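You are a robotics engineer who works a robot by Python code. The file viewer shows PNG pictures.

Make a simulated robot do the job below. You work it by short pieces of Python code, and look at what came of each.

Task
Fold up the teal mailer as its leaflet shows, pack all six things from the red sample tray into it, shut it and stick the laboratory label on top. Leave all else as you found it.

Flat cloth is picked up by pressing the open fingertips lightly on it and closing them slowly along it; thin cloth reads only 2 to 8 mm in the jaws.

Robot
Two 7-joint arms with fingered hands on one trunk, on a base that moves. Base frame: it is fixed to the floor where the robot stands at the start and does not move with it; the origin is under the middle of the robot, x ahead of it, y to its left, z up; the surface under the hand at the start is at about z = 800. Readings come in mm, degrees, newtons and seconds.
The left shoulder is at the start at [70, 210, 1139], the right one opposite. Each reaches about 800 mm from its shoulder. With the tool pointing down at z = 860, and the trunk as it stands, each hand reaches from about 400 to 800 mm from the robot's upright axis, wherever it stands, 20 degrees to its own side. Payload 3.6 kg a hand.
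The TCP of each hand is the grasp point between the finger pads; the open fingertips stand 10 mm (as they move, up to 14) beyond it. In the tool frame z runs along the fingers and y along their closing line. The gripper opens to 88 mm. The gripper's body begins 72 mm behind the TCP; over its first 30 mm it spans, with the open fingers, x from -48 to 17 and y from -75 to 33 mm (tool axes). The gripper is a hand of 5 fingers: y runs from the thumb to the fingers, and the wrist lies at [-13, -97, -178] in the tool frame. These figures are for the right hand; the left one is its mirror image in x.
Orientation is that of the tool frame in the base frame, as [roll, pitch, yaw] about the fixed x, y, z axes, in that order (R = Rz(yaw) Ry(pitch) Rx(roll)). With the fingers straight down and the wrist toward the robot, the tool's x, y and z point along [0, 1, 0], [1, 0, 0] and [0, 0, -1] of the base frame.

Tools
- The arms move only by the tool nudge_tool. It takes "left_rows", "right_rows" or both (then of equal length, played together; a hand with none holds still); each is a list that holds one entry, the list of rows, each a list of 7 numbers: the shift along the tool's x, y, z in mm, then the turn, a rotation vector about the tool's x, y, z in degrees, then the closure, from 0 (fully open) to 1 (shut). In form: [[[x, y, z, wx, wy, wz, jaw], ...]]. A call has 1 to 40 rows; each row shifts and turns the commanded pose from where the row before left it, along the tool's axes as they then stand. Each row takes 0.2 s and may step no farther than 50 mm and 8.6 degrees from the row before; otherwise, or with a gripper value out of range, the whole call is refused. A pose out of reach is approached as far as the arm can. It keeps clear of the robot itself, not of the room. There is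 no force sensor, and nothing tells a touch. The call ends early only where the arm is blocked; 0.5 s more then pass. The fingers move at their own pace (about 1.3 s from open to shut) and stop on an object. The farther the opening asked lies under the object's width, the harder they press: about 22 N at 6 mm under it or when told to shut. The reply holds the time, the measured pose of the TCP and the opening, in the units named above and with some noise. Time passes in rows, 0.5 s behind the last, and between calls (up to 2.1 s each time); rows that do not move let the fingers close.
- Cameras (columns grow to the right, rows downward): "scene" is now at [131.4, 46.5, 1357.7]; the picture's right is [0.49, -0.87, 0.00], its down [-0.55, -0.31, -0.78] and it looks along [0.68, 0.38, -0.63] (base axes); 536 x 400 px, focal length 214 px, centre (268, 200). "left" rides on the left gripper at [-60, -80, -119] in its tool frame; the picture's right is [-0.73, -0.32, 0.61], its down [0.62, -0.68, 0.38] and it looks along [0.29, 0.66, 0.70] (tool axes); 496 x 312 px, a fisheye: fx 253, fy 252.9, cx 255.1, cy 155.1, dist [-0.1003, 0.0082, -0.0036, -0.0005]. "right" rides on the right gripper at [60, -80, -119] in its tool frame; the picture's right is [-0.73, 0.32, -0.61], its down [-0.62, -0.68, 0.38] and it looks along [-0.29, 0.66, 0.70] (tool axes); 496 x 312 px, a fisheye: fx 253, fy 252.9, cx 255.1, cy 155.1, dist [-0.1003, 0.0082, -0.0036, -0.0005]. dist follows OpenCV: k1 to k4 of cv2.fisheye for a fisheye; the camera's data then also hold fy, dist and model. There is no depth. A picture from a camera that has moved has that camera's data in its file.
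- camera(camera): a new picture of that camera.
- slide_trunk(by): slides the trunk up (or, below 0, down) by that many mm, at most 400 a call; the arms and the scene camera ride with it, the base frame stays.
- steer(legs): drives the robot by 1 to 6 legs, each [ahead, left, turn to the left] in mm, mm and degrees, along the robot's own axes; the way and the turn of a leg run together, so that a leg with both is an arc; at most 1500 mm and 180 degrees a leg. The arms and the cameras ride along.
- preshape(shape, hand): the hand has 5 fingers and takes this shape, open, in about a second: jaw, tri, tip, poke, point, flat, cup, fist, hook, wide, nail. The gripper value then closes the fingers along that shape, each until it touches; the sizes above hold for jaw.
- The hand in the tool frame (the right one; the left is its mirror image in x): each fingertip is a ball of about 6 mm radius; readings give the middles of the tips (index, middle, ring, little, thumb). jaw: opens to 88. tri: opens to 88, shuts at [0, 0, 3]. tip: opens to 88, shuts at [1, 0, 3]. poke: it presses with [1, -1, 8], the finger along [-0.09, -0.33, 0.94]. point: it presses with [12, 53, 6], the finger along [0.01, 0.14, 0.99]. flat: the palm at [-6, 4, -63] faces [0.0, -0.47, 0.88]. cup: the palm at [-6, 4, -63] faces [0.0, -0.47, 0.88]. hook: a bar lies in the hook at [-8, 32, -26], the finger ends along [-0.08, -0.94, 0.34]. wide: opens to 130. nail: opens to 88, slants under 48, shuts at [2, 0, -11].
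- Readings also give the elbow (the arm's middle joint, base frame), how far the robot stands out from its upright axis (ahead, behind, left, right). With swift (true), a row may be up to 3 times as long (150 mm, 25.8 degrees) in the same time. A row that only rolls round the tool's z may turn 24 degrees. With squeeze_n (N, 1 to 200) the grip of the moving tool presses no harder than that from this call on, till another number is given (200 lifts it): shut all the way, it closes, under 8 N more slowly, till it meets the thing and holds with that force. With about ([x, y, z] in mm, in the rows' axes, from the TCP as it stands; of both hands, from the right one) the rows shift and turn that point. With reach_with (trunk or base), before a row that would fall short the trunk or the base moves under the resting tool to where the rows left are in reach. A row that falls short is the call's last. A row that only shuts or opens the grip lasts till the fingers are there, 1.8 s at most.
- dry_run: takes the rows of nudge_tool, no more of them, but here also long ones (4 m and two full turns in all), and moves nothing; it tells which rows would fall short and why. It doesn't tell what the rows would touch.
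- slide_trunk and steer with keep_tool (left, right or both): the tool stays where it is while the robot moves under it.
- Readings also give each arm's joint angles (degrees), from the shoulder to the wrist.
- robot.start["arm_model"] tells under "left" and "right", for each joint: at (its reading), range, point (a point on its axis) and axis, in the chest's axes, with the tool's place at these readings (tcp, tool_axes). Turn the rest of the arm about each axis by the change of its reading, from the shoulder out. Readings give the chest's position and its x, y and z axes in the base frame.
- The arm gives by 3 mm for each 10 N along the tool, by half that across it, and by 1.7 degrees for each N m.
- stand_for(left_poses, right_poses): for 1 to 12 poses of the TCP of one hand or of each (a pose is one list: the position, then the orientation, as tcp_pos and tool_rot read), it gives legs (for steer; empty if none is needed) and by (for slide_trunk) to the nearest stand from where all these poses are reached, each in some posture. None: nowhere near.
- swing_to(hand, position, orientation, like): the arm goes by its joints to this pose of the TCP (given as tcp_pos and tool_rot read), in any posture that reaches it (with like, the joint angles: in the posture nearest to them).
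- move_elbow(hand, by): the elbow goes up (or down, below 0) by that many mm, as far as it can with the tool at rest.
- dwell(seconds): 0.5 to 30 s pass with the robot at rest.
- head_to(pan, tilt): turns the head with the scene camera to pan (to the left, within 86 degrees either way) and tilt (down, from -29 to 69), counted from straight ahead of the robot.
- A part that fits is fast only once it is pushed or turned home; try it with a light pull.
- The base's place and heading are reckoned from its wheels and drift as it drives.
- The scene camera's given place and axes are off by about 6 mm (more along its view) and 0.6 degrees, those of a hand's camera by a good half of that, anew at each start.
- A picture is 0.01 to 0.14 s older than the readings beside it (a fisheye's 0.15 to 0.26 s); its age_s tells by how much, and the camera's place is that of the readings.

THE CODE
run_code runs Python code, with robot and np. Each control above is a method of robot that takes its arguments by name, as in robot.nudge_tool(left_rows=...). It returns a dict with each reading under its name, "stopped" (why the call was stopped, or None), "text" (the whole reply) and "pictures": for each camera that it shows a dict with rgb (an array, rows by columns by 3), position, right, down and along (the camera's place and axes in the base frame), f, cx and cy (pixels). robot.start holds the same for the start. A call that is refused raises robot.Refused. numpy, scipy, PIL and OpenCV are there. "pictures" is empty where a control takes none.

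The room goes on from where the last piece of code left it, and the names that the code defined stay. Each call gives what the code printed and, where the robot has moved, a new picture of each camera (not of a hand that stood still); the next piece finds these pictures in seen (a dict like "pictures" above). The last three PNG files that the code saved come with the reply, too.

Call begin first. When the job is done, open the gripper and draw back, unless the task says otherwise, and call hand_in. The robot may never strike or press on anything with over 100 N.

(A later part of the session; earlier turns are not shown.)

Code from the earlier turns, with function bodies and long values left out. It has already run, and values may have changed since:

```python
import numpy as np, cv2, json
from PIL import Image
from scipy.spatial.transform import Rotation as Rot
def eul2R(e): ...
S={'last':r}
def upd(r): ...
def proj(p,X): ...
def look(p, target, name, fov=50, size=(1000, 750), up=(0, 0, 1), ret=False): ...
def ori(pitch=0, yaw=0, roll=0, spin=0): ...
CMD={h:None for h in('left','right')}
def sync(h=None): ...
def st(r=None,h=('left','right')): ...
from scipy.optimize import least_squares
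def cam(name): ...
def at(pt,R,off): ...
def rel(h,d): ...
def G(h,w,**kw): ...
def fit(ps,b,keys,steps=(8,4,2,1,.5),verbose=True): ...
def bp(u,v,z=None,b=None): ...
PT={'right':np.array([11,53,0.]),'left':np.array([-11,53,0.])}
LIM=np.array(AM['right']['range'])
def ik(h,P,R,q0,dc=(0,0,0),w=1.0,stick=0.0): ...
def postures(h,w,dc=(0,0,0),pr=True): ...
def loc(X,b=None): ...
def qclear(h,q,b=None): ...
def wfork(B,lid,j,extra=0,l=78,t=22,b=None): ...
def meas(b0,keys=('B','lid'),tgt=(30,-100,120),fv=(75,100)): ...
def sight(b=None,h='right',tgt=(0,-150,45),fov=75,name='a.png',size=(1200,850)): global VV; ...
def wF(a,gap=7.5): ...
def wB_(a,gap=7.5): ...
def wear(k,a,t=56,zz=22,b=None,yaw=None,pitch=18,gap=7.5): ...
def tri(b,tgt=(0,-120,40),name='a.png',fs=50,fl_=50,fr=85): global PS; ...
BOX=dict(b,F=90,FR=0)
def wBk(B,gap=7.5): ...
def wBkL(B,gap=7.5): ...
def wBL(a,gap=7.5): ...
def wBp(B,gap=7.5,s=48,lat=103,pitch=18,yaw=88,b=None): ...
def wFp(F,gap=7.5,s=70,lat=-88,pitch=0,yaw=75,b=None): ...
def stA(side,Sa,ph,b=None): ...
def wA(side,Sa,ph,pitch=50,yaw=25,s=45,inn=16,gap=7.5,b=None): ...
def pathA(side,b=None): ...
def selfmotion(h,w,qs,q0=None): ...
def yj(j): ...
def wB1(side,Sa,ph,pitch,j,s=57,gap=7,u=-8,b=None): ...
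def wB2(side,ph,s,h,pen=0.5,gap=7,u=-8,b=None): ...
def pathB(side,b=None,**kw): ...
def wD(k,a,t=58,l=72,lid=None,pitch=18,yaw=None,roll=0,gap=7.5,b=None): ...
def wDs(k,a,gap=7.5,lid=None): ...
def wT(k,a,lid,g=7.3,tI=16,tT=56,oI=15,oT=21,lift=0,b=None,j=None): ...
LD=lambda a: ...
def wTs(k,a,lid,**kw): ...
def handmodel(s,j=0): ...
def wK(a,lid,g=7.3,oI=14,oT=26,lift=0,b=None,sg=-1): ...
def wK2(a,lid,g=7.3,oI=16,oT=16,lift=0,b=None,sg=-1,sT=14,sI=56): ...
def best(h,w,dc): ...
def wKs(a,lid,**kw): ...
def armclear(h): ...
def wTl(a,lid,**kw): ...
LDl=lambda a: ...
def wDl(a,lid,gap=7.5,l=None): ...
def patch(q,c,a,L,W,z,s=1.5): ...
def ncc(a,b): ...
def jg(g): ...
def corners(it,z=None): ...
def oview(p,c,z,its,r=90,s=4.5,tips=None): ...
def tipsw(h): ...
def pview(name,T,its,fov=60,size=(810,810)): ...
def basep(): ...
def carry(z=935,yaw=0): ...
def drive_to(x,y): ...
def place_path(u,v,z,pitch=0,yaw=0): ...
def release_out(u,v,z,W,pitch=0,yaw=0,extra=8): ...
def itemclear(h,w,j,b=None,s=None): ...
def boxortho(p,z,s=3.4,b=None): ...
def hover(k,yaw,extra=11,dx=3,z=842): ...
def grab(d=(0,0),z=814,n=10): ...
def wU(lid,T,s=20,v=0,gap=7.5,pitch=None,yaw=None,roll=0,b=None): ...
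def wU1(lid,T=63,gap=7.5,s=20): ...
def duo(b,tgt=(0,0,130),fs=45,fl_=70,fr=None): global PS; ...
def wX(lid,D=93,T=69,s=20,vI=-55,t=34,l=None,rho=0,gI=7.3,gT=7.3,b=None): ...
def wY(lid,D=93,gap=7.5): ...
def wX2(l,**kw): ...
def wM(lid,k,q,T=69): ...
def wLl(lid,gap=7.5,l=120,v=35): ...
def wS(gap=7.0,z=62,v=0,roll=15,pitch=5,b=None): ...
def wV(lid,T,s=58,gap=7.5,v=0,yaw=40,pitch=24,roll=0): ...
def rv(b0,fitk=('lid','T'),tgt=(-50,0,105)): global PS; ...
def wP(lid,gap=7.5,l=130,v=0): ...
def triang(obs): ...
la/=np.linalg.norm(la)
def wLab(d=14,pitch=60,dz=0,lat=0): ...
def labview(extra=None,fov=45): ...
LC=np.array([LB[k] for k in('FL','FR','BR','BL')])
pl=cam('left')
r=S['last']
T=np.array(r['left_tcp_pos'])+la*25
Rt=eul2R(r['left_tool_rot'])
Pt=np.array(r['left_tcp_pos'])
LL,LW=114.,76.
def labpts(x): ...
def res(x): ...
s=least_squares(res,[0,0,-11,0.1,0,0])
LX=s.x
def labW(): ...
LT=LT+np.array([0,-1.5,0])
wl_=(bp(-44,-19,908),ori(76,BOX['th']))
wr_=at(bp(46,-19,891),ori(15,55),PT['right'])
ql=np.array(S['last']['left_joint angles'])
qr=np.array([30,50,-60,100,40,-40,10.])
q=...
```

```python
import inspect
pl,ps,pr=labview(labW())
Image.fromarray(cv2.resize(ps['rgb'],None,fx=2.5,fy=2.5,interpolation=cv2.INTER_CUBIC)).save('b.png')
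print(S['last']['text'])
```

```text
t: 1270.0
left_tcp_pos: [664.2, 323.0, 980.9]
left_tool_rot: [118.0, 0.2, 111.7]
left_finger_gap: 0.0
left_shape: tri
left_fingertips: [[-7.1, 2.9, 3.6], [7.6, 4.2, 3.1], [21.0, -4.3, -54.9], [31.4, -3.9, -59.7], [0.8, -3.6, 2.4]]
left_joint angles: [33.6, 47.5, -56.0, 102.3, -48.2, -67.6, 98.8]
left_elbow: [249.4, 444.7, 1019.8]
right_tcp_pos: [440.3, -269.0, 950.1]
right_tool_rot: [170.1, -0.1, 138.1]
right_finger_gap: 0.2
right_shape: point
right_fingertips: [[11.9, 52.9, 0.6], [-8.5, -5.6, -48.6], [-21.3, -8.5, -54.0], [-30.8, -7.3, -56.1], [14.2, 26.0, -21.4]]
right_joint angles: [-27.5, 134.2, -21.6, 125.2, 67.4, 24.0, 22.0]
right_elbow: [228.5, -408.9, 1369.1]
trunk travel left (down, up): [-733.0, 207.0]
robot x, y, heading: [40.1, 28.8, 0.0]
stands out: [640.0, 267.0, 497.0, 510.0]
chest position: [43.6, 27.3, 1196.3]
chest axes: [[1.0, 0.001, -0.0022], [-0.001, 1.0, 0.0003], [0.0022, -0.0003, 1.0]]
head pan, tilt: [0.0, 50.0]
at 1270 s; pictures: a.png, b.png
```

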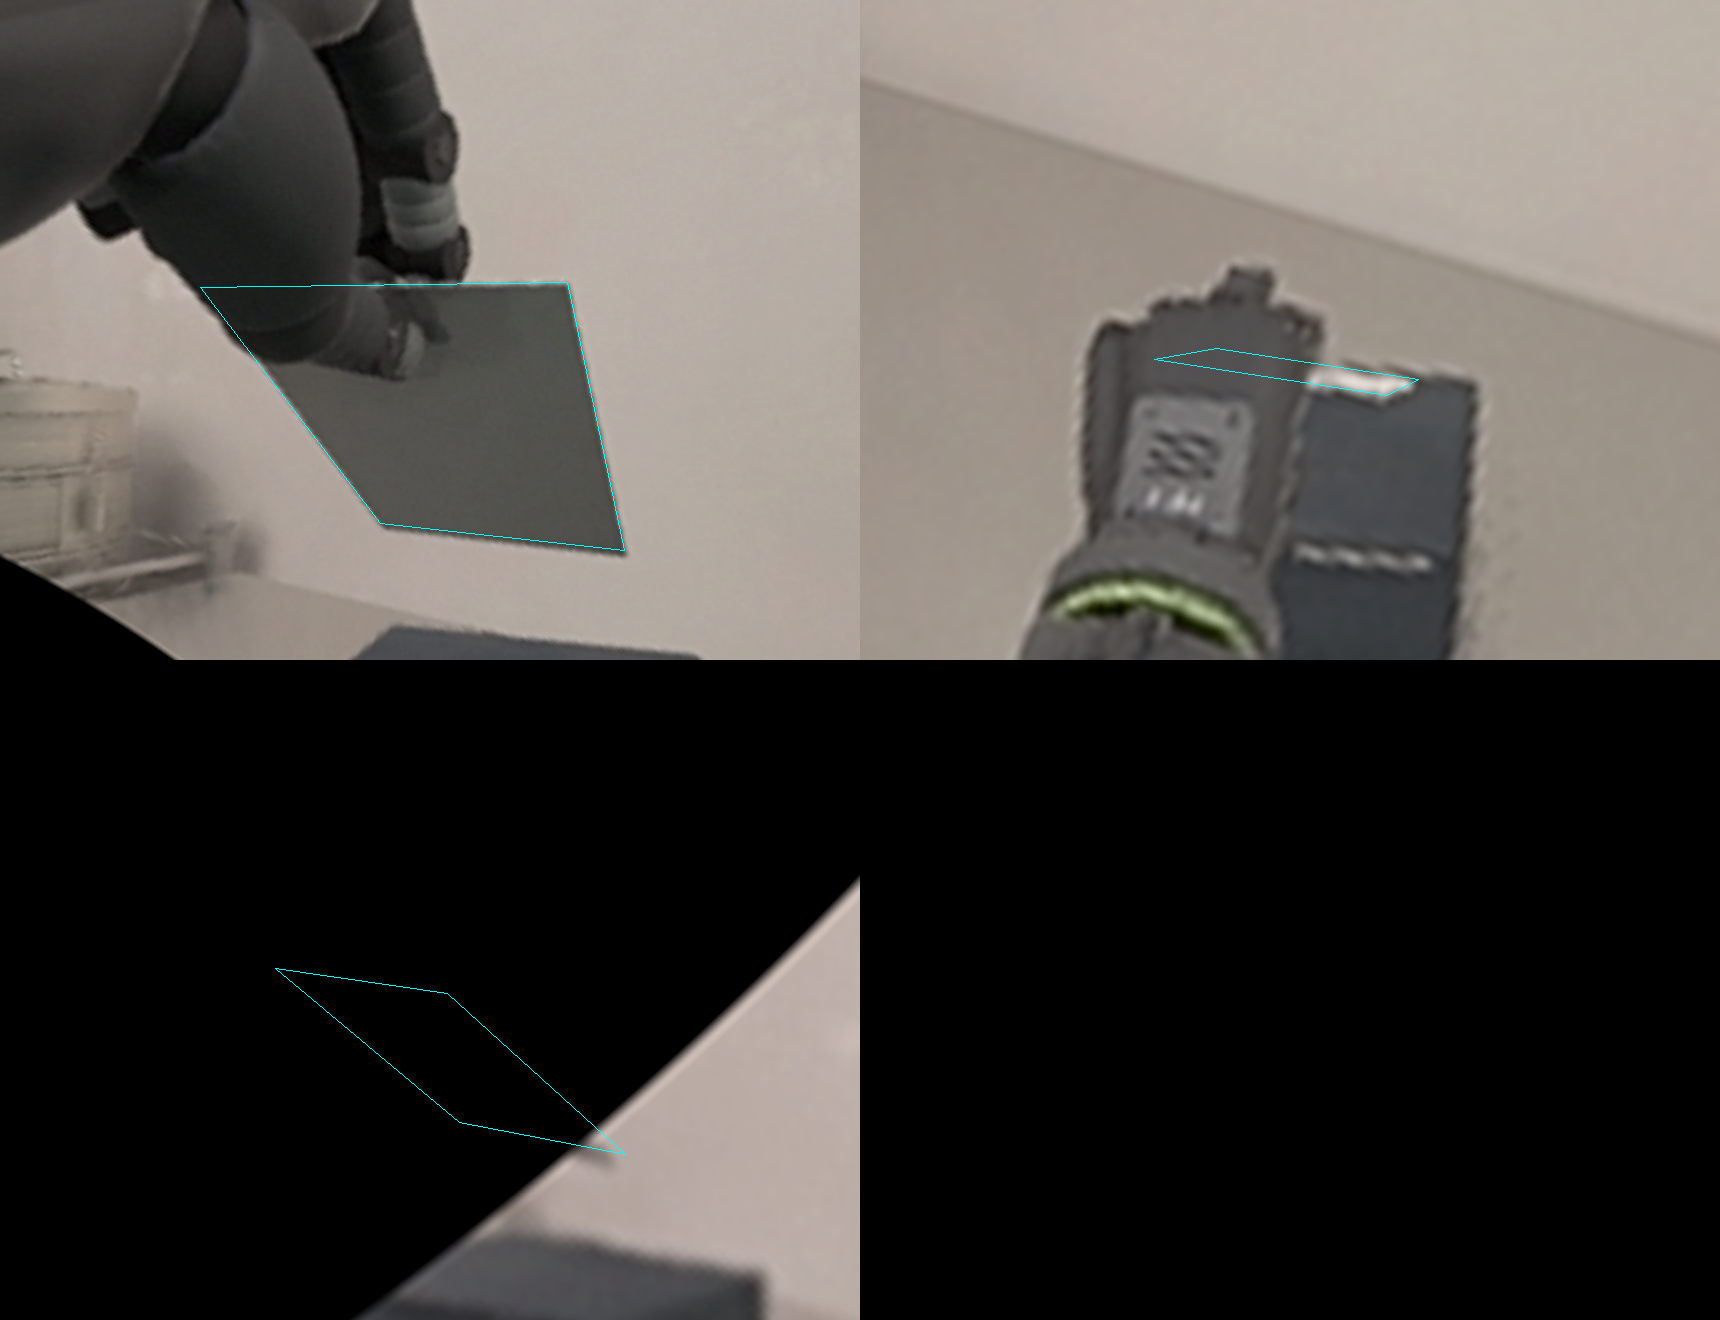

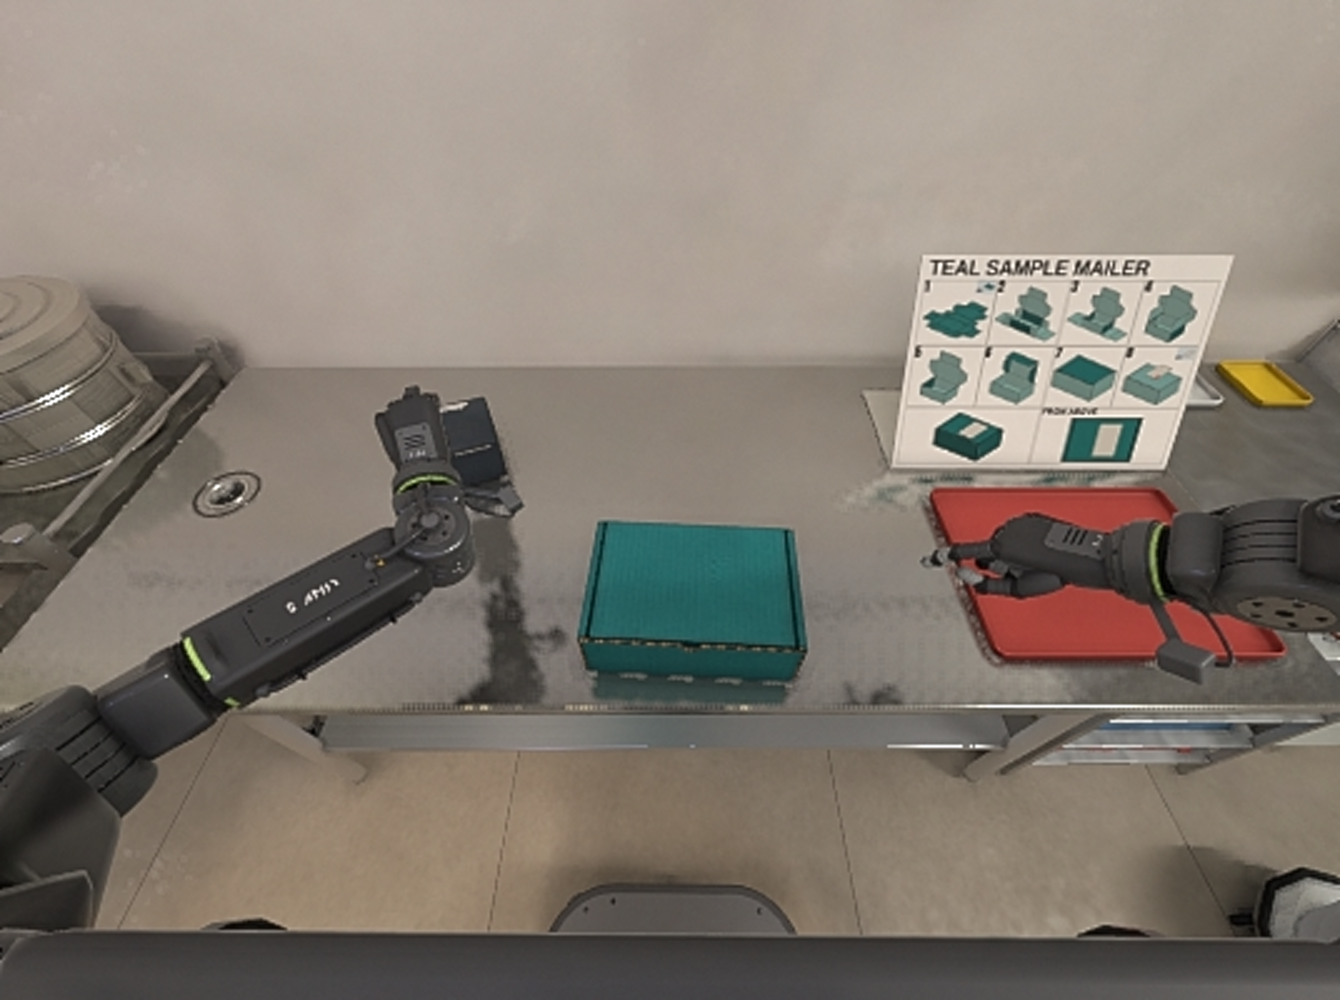

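```python
G('left',[(CMD['left'][0]+np.array([0,0,45.]),ori(70,21.8))],step=12,ang=3)
G('right',[rel('right',(0,0,70))],step=25)
r=upd(robot.head_to(pan=-80,tilt=60)); p1=cam('scene')
r=upd(robot.head_to(pan=0,tilt=50)); p2=cam('scene')
Image.fromarray(np.vstack([cv2.resize(p['rgb'],None,fx=2,fy=2,interpolation=cv2.INTER_CUBIC) for p in (p1,p2)])).save('a.png')
print(labW()); print(p1['position'],p1['along'])
```

```text
left [663.5, 324.1, 1027.0] [109.8, 0.1, 111.5] gap 0.0 err [-0.8  1.   0.1] [-0.  -0.2 -0.3] q [35.6, 48.6, -56.3, 104.0, -54.2, -69.2, 100.1] elb [249.4, 451.2, 1025.0]
right [439.7, -271.3, 1017.7] [170.1, -0.1, 138.1] gap 0.2 err [-0.2 -2.3 -4.2] [-0.1  0.1  0. ] q [-14.8, 142.5, -26.2, 127.6, 54.5, 27.9, 42.3] elb [192.1, -377.8, 1417.9]
[[ 640.9  357.6 1032.9]
 [ 665.8  285.9 1029.2]
 [ 762.3  321.9  980.5]
 [ 737.5  393.6  984.1]]
[ 105.4  -36.4 1393.1] [ 0.1 -0.5 -0.9]
at 1276 s; pictures: scene, right, left, a.png
```

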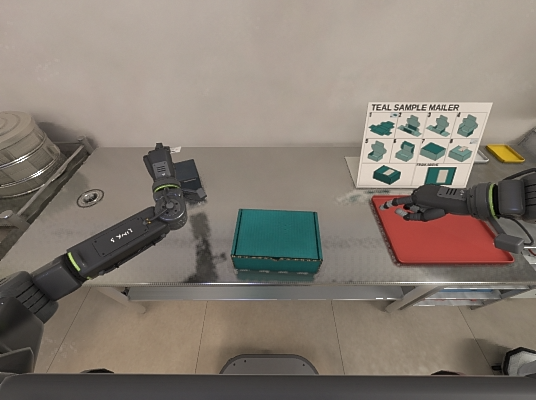

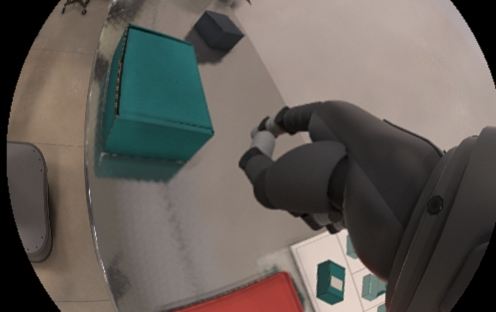

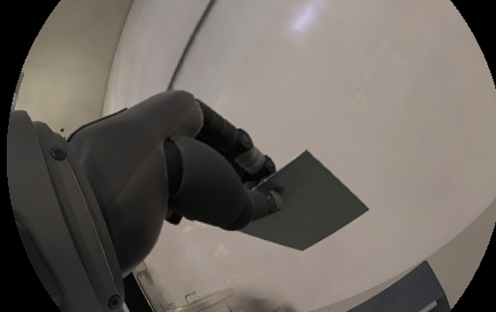

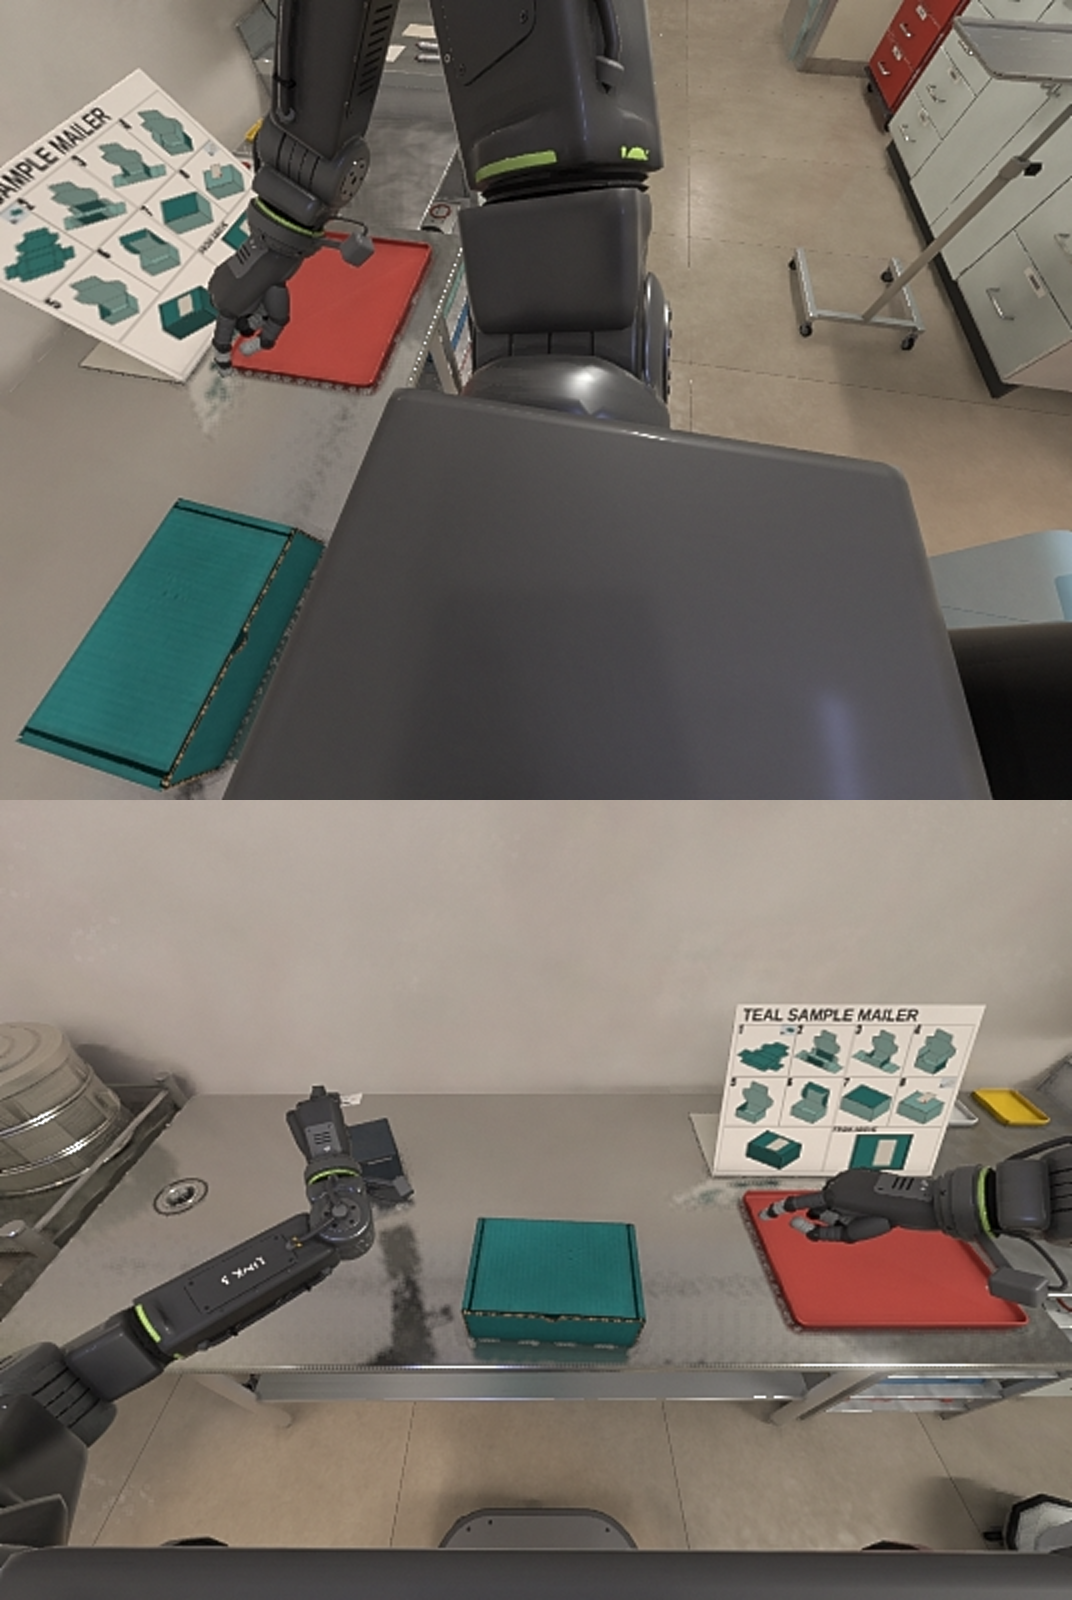

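```python
def ray(p,u,v):
    d=np.array(p['along'])+(u-p['cx'])/p['f']*np.array(p['right'])+(v-p['cy'])/p['f']*np.array(p['down']); return np.array(p['position']),d
for nm,p,(u,v) in (('blue',p1,(466,277)),('blue2',p1,(530,268)),('blue3',p1,(480,312)),('stand',p1,(402,166)),('bin',p2,(500,360)),('bin2',p2,(520,350))):
    o,d=ray(p,u,v); print(nm,[np.round(o+d*(z-o[2])/d[2]) for z in (0,200,500)])
r=upd(robot.head_to(pan=-50,tilt=69)); p3=cam('scene')
r=upd(robot.head_to(pan=86,tilt=60)); p4=cam('scene')
r=upd(robot.head_to(pan=0,tilt=50))
Image.fromarray(np.vstack([cv2.resize(p['rgb'],None,fx=2,fy=2,interpolation=cv2.INTER_CUBIC) for p in (p3,p4)])).save('a.png')
print(r['stands out'])
```

```text
blue [array([-1055.,  -515.,     0.]), array([-888., -446.,  200.]), array([-639., -343.,  500.])]
blue2 [array([-1468.,  -647.,     0.]), array([-1242.,  -559.,   200.]), array([-904., -428.,  500.])]
blue3 [array([-1081.,  -324.,     0.]), array([-911., -282.,  200.]), array([-655., -221.,  500.])]
stand [array([ -776., -1358.,     0.]), array([ -650., -1168.,   200.]), array([-460., -884.,  500.])]
bin [array([  262., -1186.,     0.]), array([  249., -1013.,   200.]), array([ 229., -754.,  500.])]
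bin2 [array([  306., -1323.,     0.]), array([  287., -1131.,   200.]), array([ 257., -842.,  500.])]
[640.0, 267.0, 501.0, 478.0]
at 1282 s; pictures: scene, a.png
```

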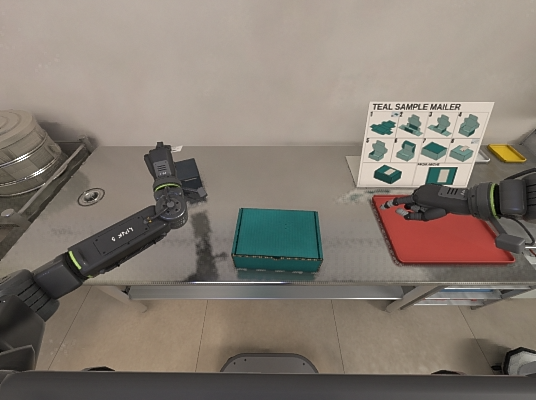

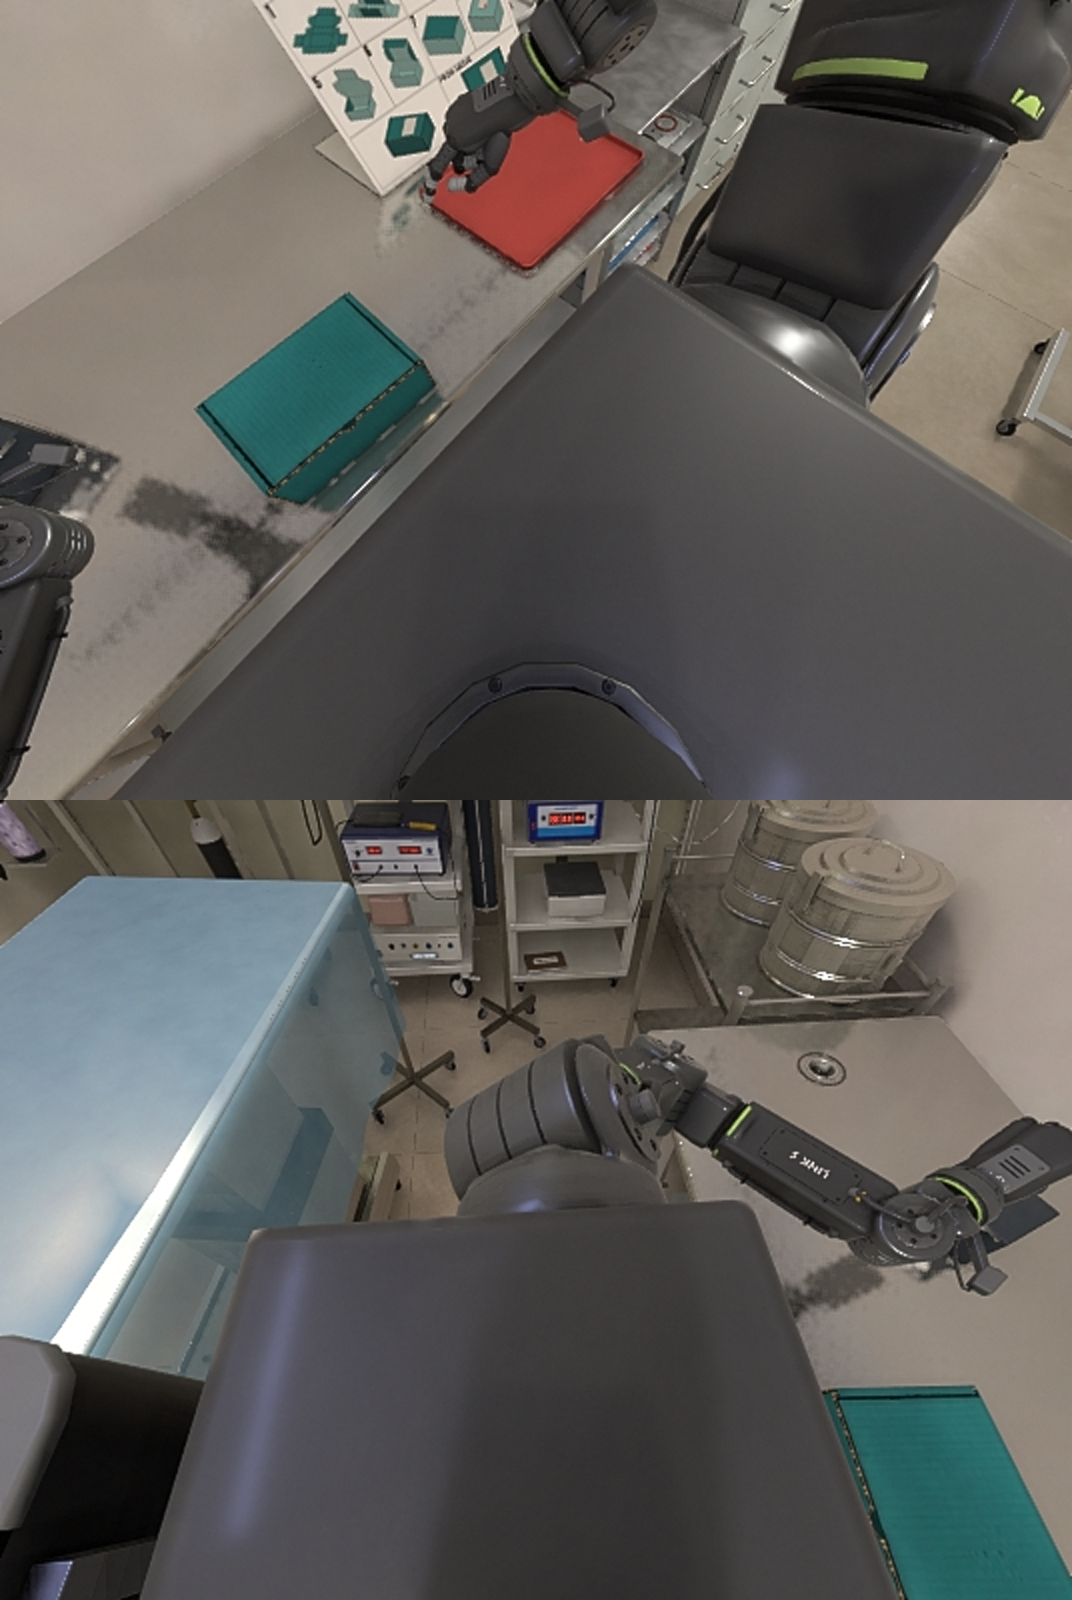

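```python
for nm,p,(u,v) in (('far top corner',p4,(173,43)),('near top edge',p4,(35,270)),('mid',p4,(120,130)),('drape bottom far',p4,(203,115)),('drape bottom near',p4,(176,208)),('foot',p4,(196,182)),('blue right',p1,(466,277)),('blue right2',p1,(530,267))):
    o,d=ray(p,u,v); print(nm,[np.round(o+d*(z-o[2])/d[2]) for z in (0,300,500,800,900,1000)])
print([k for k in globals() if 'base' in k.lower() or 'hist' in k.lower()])
```

```text
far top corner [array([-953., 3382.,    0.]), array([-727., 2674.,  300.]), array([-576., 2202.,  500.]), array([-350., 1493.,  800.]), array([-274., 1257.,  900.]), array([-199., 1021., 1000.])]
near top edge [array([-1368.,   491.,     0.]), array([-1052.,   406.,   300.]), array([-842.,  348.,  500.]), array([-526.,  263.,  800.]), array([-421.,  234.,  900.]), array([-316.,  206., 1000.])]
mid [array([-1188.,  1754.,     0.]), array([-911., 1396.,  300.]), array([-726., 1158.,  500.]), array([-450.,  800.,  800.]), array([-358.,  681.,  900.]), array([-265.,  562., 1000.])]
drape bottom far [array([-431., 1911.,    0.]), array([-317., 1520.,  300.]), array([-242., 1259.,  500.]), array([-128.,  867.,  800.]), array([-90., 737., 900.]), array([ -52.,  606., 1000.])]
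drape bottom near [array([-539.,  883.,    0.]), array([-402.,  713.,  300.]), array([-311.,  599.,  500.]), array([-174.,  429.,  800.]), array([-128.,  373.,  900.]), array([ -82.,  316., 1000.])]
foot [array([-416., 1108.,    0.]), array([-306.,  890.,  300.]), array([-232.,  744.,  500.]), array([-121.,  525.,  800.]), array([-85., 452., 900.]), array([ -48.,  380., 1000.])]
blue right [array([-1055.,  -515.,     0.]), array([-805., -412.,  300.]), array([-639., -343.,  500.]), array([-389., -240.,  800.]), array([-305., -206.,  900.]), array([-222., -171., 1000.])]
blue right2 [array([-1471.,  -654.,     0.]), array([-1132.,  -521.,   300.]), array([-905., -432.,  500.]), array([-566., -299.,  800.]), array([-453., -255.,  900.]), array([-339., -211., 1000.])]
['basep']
at 1282 s; pictures: none, as the robot has not moved
```

```python
th=BOX['th']
wl=(bp(-44,-19,906),ori(74,th)); wl2=(bp(-95,-19,906),ori(74,th)); wr=at(bp(46,-19,891),ori(15,55),PT['right'])
ql=np.array(S['last']['left_joint angles']); qr=np.array(S['last']['right_joint angles'])
for bx in (40,0,-40,-70):
  for by in (28,-60,-130,-200):
    for dz in (0,-60):
        dc=(bx-40,by-28,dz)
        a=ik('left',*wl,ql,dc); a2=ik('left',*wl2,ql,dc); b=ik('right',*wr,qr,dc)
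        print(bx,by,dz,'L e%.0f m%.0f'%(a[1],a[2]),a[0].round(),'| L2 e%.0f m%.0f'%(a2[1],a2[2]),'elb',a2[3][3].round(),'| R e%.0f m%.0f'%(b[1],b[2]))
```

```text
40 28 0 L e0 m23 [  -6.    9.  -58.  101. -115.  -58.  104.] | L2 e0 m21 elb [ 56. 271. 896.] | R e18 m0
40 28 -60 L e0 m28 [  -6.    9.  -57.  113. -107.  -53.   91.] | L2 e0 m26 elb [ 56. 272. 836.] | R e0 m2
40 -60 0 L e0 m26 [ -11.   22.  -50.  111. -113.  -55.  110.] | L2 e0 m23 elb [ 38. 256. 918.] | R e70 m0
40 -60 -60 L e0 m21 [ -12.   23.  -48.  123. -105.  -49.   97.] | L2 e0 m16 elb [ 35. 261. 860.] | R e31 m0
40 -130 0 L e0 m27 [ -15.   33.  -43.  116. -112.  -54.  118.] | L2 e0 m22 elb [ 27. 239. 948.] | R e119 m0
40 -130 -60 L e0 m16 [ -17.   34.  -40.  128. -103.  -49.  106.] | L2 e0 m12 elb [ 24. 250. 897.] | R e84 m0
40 -200 0 L e0 m25 [ -20.   43.  -36.  117. -111.  -56.  128.] | L2 e0 m21 elb [ 19. 213. 986.] | R e171 m0
40 -200 -60 L e0 m14 [ -23.   46.  -30.  130. -102.  -51.  117.] | L2 e0 m10 elb [ 16. 231. 946.] | R e138 m0
0 28 0 L e0 m25 [  -0.    8.  -56.   97. -111.  -56.  105.] | L2 e0 m23 elb [ 46. 266. 891.] | R e31 m0
0 28 -60 L e0 m29 [  -0.    8.  -55.  109. -103.  -52.   91.] | L2 e0 m28 elb [ 45. 265. 831.] | R e0 m1
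0 -60 0 L e0 m28 [  -5.   21.  -49.  107. -109.  -53.  110.] | L2 e0 m26 elb [ 25. 249. 909.] | R e82 m0
0 -60 -60 L e0 m25 [  -6.   21.  -46.  119. -100.  -47.   97.] | L2 e0 m19 elb [ 22. 251. 851.] | R e43 m0
0 -130 0 L e0 m29 [  -9.   31.  -43.  112. -108.  -52.  118.] | L2 e0 m26 elb [ 13. 232. 936.] | R e129 m0
0 -130 -60 L e0 m20 [-11.  31. -38. 124. -98. -46. 105.] | L2 e0 m15 elb [  8. 239. 882.] | R e94 m0
0 -200 0 L e0 m28 [ -13.   41.  -37.  113. -107.  -53.  127.] | L2 e0 m24 elb [  5. 208. 972.] | R e181 m0
0 -200 -60 L e0 m19 [-16.  43. -30. 125. -97. -46. 116.] | L2 e0 m13 elb [ -1. 222. 927.] | R e149 m0
-40 28 0 L e0 m26 [   6.    7.  -55.   92. -107.  -55.  106.] | L2 e0 m25 elb [ 37. 260. 890.] | R e48 m0
-40 28 -60 L e0 m30 [  6.   7. -54. 104. -99. -51.  92.] | L2 e0 m29 elb [ 37. 260. 830.] | R e6 m0
-40 -60 0 L e0 m30 [   1.   20.  -49.  102. -106.  -51.  111.] | L2 e0 m28 elb [ 15. 242. 904.] | R e96 m0
-40 -60 -60 L e0 m30 [  0.  19. -45. 114. -96. -45.  97.] | L2 e0 m23 elb [ 11. 242. 844.] | R e58 m0
-40 -130 0 L e0 m31 [  -2.   30.  -43.  107. -104.  -50.  118.] | L2 e0 m29 elb [  2. 224. 927.] | R e142 m0
-40 -130 -60 L e0 m26 [ -4.  29. -37. 118. -95. -43. 105.] | L2 e0 m19 elb [ -5. 228. 870.] | R e108 m0
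-40 -200 0 L e0 m31 [  -5.   40.  -39.  108. -104.  -50.  128.] | L2 e0 m27 elb [ -7. 202. 960.] | R e193 m0
-40 -200 -60 L e0 m24 [ -8.  40. -30. 120. -94. -43. 116.] | L2 e0 m18 elb [-16. 211. 910.] | R e161 m0
-70 28 0 L e0 m26 [  11.    6.  -55.   88. -105.  -55.  108.] | L2 e0 m26 elb [ 31. 256. 891.] | R e62 m0
-70 28 -60 L e0 m30 [ 11.   7. -53.  99. -96. -51.  94.] | L2 e0 m30 elb [ 32. 256. 831.] | R e22 m0
-70 -60 0 L e0 m31 [   6.   19.  -49.   98. -103.  -50.  112.] | L2 e0 m29 elb [  9. 237. 902.] | R e109 m0
-70 -60 -60 L e0 m35 [  5.  18. -45. 109. -94. -45.  98.] | L2 e0 m27 elb [  5. 236. 842.] | R e72 m0
-70 -130 0 L e0 m32 [   3.   29.  -44.  102. -102.  -49.  119.] | L2 e0 m30 elb [ -5. 219. 923.] | R e154 m0
-70 -130 -60 L e0 m30 [  1.  28. -37. 114. -92. -41. 105.] | L2 e0 m23 elb [-13. 220. 864.] | R e120 m0
-70 -200 0 L e0 m32 [   1.   39.  -40.  103. -102.  -49.  128.] | L2 e0 m29 elb [-15. 196. 953.] | R e203 m0
-70 -200 -60 L e0 m29 [ -3.  38. -31. 115. -93. -41. 116.] | L2 e0 m21 elb [-25. 203. 899.] | R e172 m0
at 1282 s; pictures: none, as the robot has not moved
```

```python
print(PT); print(LIM)
for (bx,by,dz) in ((0,0,0),(0,0,-40),(-30,-30,-40)):
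    dc=(bx-40,by-28,dz)
    for pi,ya in ((15,55),(25,55),(30,70),(40,70),(30,40)):
        print((bx,by,dz),(pi,ya)); postures('right',at(bp(46,-19,891),ori(pi,ya),PT['right']),dc)
```

```text
{'right': array([11., 53.,  0.]), 'left': array([-11.,  53.,   0.])}
[[ -66.  170.]
 [ -23.  147.]
 [-147.  147.]
 [   2.  144.]
 [-164.  164.]
 [ -81.   81.]
 [-172.  172.]]
(0, 0, 0) (15, 55)
  margin 40 [ 48.  44. -67. 104.  60. -37.  -1.] elbow [ 257. -406. 1042.] wrist [ 446. -183. 1024.]
  margin 12 [  24.   27.  -32.  104. -126.   59.  160.] elbow [ 210. -340.  952.] wrist [ 446. -183. 1024.]
(0, 0, 0) (25, 55)
  margin 41 [ 34.  42. -55. 103.  64. -29. -14.] elbow [ 223. -401. 1004.] wrist [ 434. -200.  989.]
  margin 25 [  16.   24.  -24.  103. -121.   52.  147.] elbow [ 177. -325.  929.] wrist [ 434. -200.  989.]
(0, 0, 0) (30, 70)
  margin 56 [ 57.  44. -83.  88. -42.  23. 100.] elbow [ 274. -406. 1067.] wrist [ 483. -227.  970.]
  margin 38 [ 32.  35. -43.  88.  98. -43. -60.] elbow [ 228. -370.  982.] wrist [ 483. -227.  970.]
(0, 0, 0) (40, 70)
  margin 51 [ 44.  41. -69.  83. -32.  30.  82.] elbow [ 251. -394. 1023.] wrist [ 480. -236.  931.]
  margin 33 [ 24.  27. -32.  83. 106. -48. -76.] elbow [ 206. -340.  949.] wrist [ 480. -236.  931.]
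(0, 0, 0) (30, 40)
  margin 33 [ 23.  39. -51. 111.  20. -29.  25.] elbow [ 188. -389.  972.] wrist [ 384. -172.  970.]
  margin 22 [   1.    4.  -10.  111. -142.   52.  146.] elbow [ 108. -228.  890.] wrist [ 384. -172.  970.]
(0, 0, -40) (15, 55)
  margin 36 [ 55.  46. -70. 108.  62. -39.   4.] elbow [ 267. -415. 1030.] wrist [ 446. -183. 1024.]
  margin 5 [  30.   31.  -35.  108. -124.   62.  167.] elbow [ 228. -355.  932.] wrist [ 446. -183. 1024.]
(0, 0, -40) (25, 55)
  margin 36 [ 40.  45. -58. 108.  62. -31.  -6.] elbow [ 235. -414.  988.] wrist [ 434. -200.  989.]
  margin 18 [  19.   26.  -25.  108. -122.   55.  154.] elbow [ 191. -334.  899.] wrist [ 434. -200.  989.]
(0, 0, -40) (30, 70)
  margin 50 [ 65.  47. -89.  94. -41.  21. 106.] elbow [ 280. -418. 1059.] wrist [ 483. -227.  970.]
  margin 38 [ 36.  38. -46.  94.  98. -43. -53.] elbow [ 237. -385.  962.] wrist [ 483. -227.  970.]
(0, 0, -40) (40, 70)
  margin 55 [ 50.  45. -73.  89. -31.  26.  87.] elbow [ 258. -410. 1009.] wrist [ 480. -236.  931.]
  margin 35 [ 26.  31. -33.  89. 104. -46. -68.] elbow [ 213. -356.  922.] wrist [ 480. -236.  931.]
(0, 0, -40) (30, 40)
  margin 28 [ 30.  43. -54. 116.  20. -34.  31.] elbow [ 206. -404.  956.] wrist [ 384. -172.  970.]
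  margin 19 [   4.    5.  -11.  116. -145.   58.  153.] elbow [ 122. -232.  852.] wrist [ 384. -172.  970.]
(-30, -30, -40) (15, 55)
  margin 42 [ 58.  39. -72. 100.  63. -39.   3.] elbow [ 265. -413. 1029.] wrist [ 446. -183. 1024.]
  margin 6 [  35.   25.  -38.  100. -126.   61.  166.] elbow [ 226. -355.  936.] wrist [ 446. -183. 1024.]
(-30, -30, -40) (25, 55)
  margin 44 [ 45.  38. -60. 100.  62. -32.  -7.] elbow [ 233. -412.  984.] wrist [ 434. -200.  989.]
  margin 18 [  25.   20.  -28.  100. -124.   55.  154.] elbow [ 190. -336.  902.] wrist [ 434. -200.  989.]
(-30, -30, -40) (30, 70)
  margin 57 [ 67.  40. -90.  85. -40.  22. 106.] elbow [ 277. -415. 1056.] wrist [ 483. -227.  970.]
  margin 38 [ 41.  31. -49.  85.  97. -43. -53.] elbow [ 236. -384.  963.] wrist [ 483. -227.  970.]
(-30, -30, -40) (40, 70)
  margin 54 [ 53.  38. -75.  81. -32.  27.  88.] elbow [ 254. -408. 1006.] wrist [ 480. -236.  931.]
  margin 35 [ 32.  25. -36.  81. 103. -46. -69.] elbow [ 213. -357.  926.] wrist [ 480. -236.  931.]
(-30, -30, -40) (30, 40)
  margin 35 [ 35.  36. -57. 109.  21. -35.  30.] elbow [ 206. -404.  951.] wrist [ 384. -172.  970.]
  margin 15 [  10.    1.  -14.  109. -149.   56.  154.] elbow [ 122. -242.  858.] wrist [ 384. -172.  970.]
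at 1282 s; pictures: none, as the robot has not moved
```

```python
r=upd(robot.move_elbow(hand='right',by=-250)); st(r,['right']); sync('right')
drive_to(-15,-15)
st(S['last'],['left','right'])
```

```text
right [439.9, -271.1, 1017.9] [170.1, -0.2, 138.1] gap 0.2 err [ 0.  -2.1 -4. ] [-0.   0.1  0. ] q [27.7, 103.8, -39.1, 127.5, -60.0, 31.5, 144.0] elb [106.2, -482.5, 1254.3]
base [-18.2, -16.5, 0.1] chest [-13.6, -15.7, 1197.4] None gap 0.2
left [608.2, 280.1, 1025.5] [109.8, 0.1, 111.6] gap 0.0 err [0. 0. 0.] [0. 0. 0.] q [35.7, 48.6, -56.2, 104.0, -54.2, -69.2, 100.0] elb [194.7, 407.1, 1027.6]
right [384.6, -313.4, 1018.2] [170.1, -0.1, 138.1] gap 0.2 err [0. 0. 0.] [0. 0. 0.] q [27.6, 103.9, -39.0, 127.6, -59.9, 31.5, 143.9] elb [49.5, -526.7, 1254.8]
at 1287 s; pictures: scene, right, left
```

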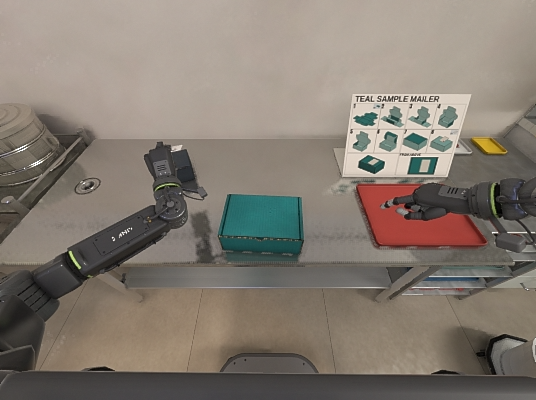

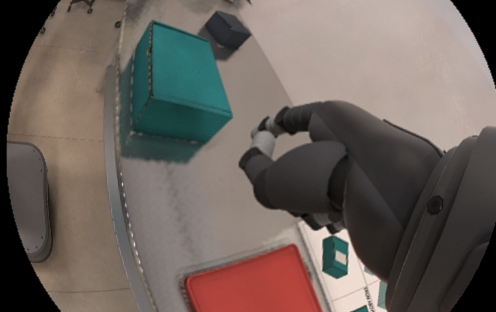

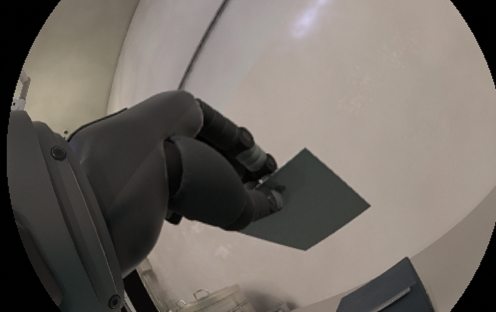

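```python
ps=cam('scene'); pr=cam('right')
BOX=fit([ps,pr],BOX,['x','y','th']); th=BOX['th']
b1=fit([ps],BOX,['x','y','th']); b2=fit([pr],BOX,['x','y','th'])
w1=(np.array([520,150,1025.]),ori(74,8)); w2=(bp(-44,-19,1010),ori(74,th))
G('left',[w1,w2],step=16,ang=3,dry=True)
G('left',[w1,w2],step=16,ang=3)
print(armclear('left'))
pl,ps,pr=labview(labW())
```

```text
{'x': 487, 'y': 5.3, 'th': -2.5} cost 3952
{'x': 489, 'y': 7.3, 'th': -3.1} cost 1650
{'x': 487, 'y': 2.3, 'th': -3.1} cost 2246
22 rows: ['every row is in reach']
left [442.3, -12.1, 1010.1] [106.0, -0.1, 87.3] gap 0.0 err [ 0.1 -0.3  0.1] [ 0.1 -0.  -0.2] q [14.9, 21.1, -65.4, 120.0, -83.2, -65.2, 81.9] elb [140.2, 282.3, 912.8]
{'table': 160, 'box': 139}
at 1293 s; pictures: scene, left, a.png
```

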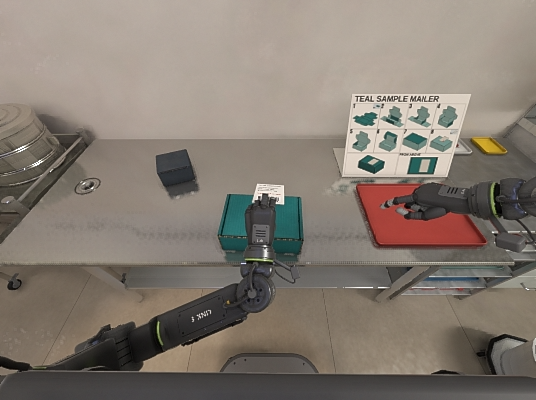

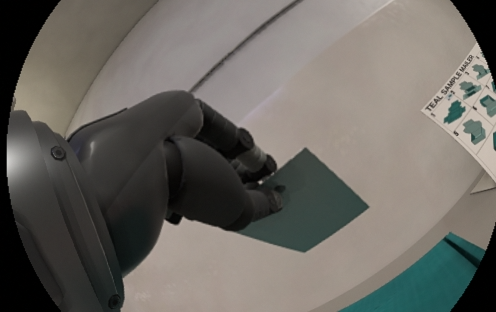

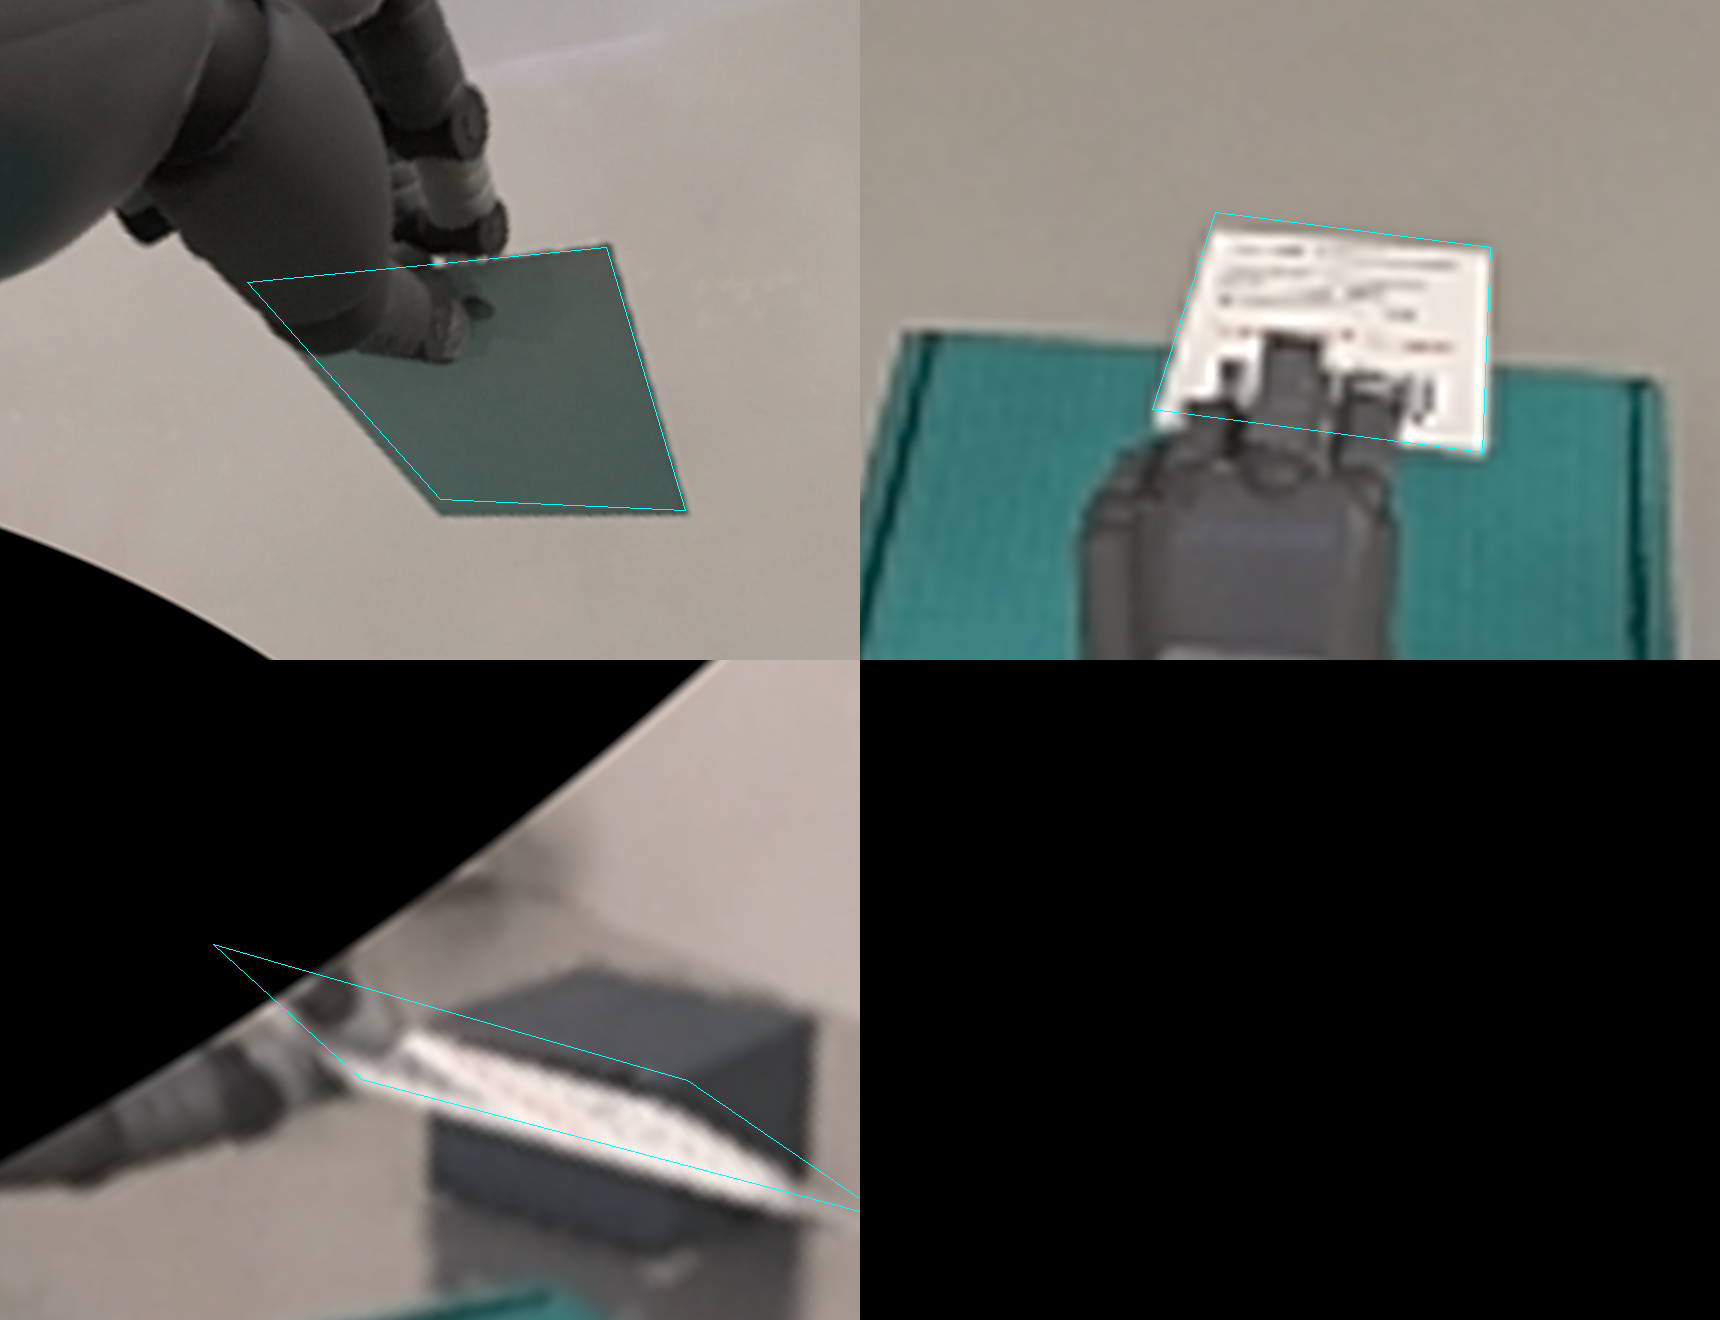

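```python
def labq():
    T=np.array(S['last']['left_tcp_pos'])+la*25
    return look(pl,T,None,fov=60,size=(860,660)),look(ps,T,None,fov=22,size=(860,660))
def labfit(obsL,obsS,wS=.35):
    global LT
    qL,qS=labq(); r=S['last']; P=np.array(r['left_tcp_pos']); R=eul2R(r['left_tool_rot'])
    base=np.array([[38,0,-14.],[-38,0,-14],[-38,0,100],[38,0,100]])
    def C(x): return base@Rot.from_rotvec(x[3:6],degrees=True).as_matrix().T+x[:3]
    def res(x):
        W=P+C(x)@R.T; e=[]
        for i,uv in obsL.items(): e+=list(proj(qL,W[i])-uv)
        for i,uv in obsS.items(): e+=list(wS*(proj(qS,W[i])-uv-x[6:8]))
        return np.r_[e,x[6:8]*.1,(x[1])*1.5]
    s=least_squares(res,np.zeros(8)); LT=C(s.x); print(s.x.round(1),s.fun.round(1)); print(LT.round(1)); return s.x
xl=labfit({1:(610,244),2:(688,513),3:(441,516)},{0:(293,425),1:(627,456),2:(630,250),3:(350,230)})
print([loc(p).round(1) for p in labW()])
```

```text
[ 0.7 -1.7  4.2  6.5 -0.9  0.1  1.9 -7.8] [ 0.3  0.  -0.2 -0.1 -0.3 -1.  -0.2 -0.4 -1.3 -2.2 -0.   1.2  1.6  1.2  0.2 -0.8 -2.5]
[[ 39.   -0.1  -9.1]
 [-37.   -0.1 -10.3]
 [-38.9 -13.1 102.9]
 [ 37.1 -13.  104.2]]
[array([-52.5,  19.7, 211.6]), array([-54. , -56.3, 211.8]), array([ 51.3, -58.5, 168.1]), array([ 52.8,  17.5, 167.9])]
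at 1293 s; pictures: none, as the robot has not moved
```

```python
RR=ori(10,78)
wh=at(bp(49,-75,945),RR,PT['right']); wp=at(bp(49,-19,890),RR,PT['right'])
qr=np.array(S['last']['right_joint angles'])
for w in (wh,wp): a=ik('right',*w,qr); print(a[0].round(),a[1],a[2],a[3][3].round())
wm=(np.array([470,-230,1000.]),ori(10,64))
G('right',[wm,wh],step=25,ang=5,dry=True)
```

```text
[ 80.  44. -94.  86. -59.  44. 126.] 0.010558844817549137 36.76683772191679 [ 290. -424. 1153.]
[ 73.  35. -93.  80. -65.  39. 128.] 0.013743633347033055 42.06443942100792 [ 310. -382. 1117.]
11 rows: ['every row is in reach']
at 1293 s; pictures: scene
```

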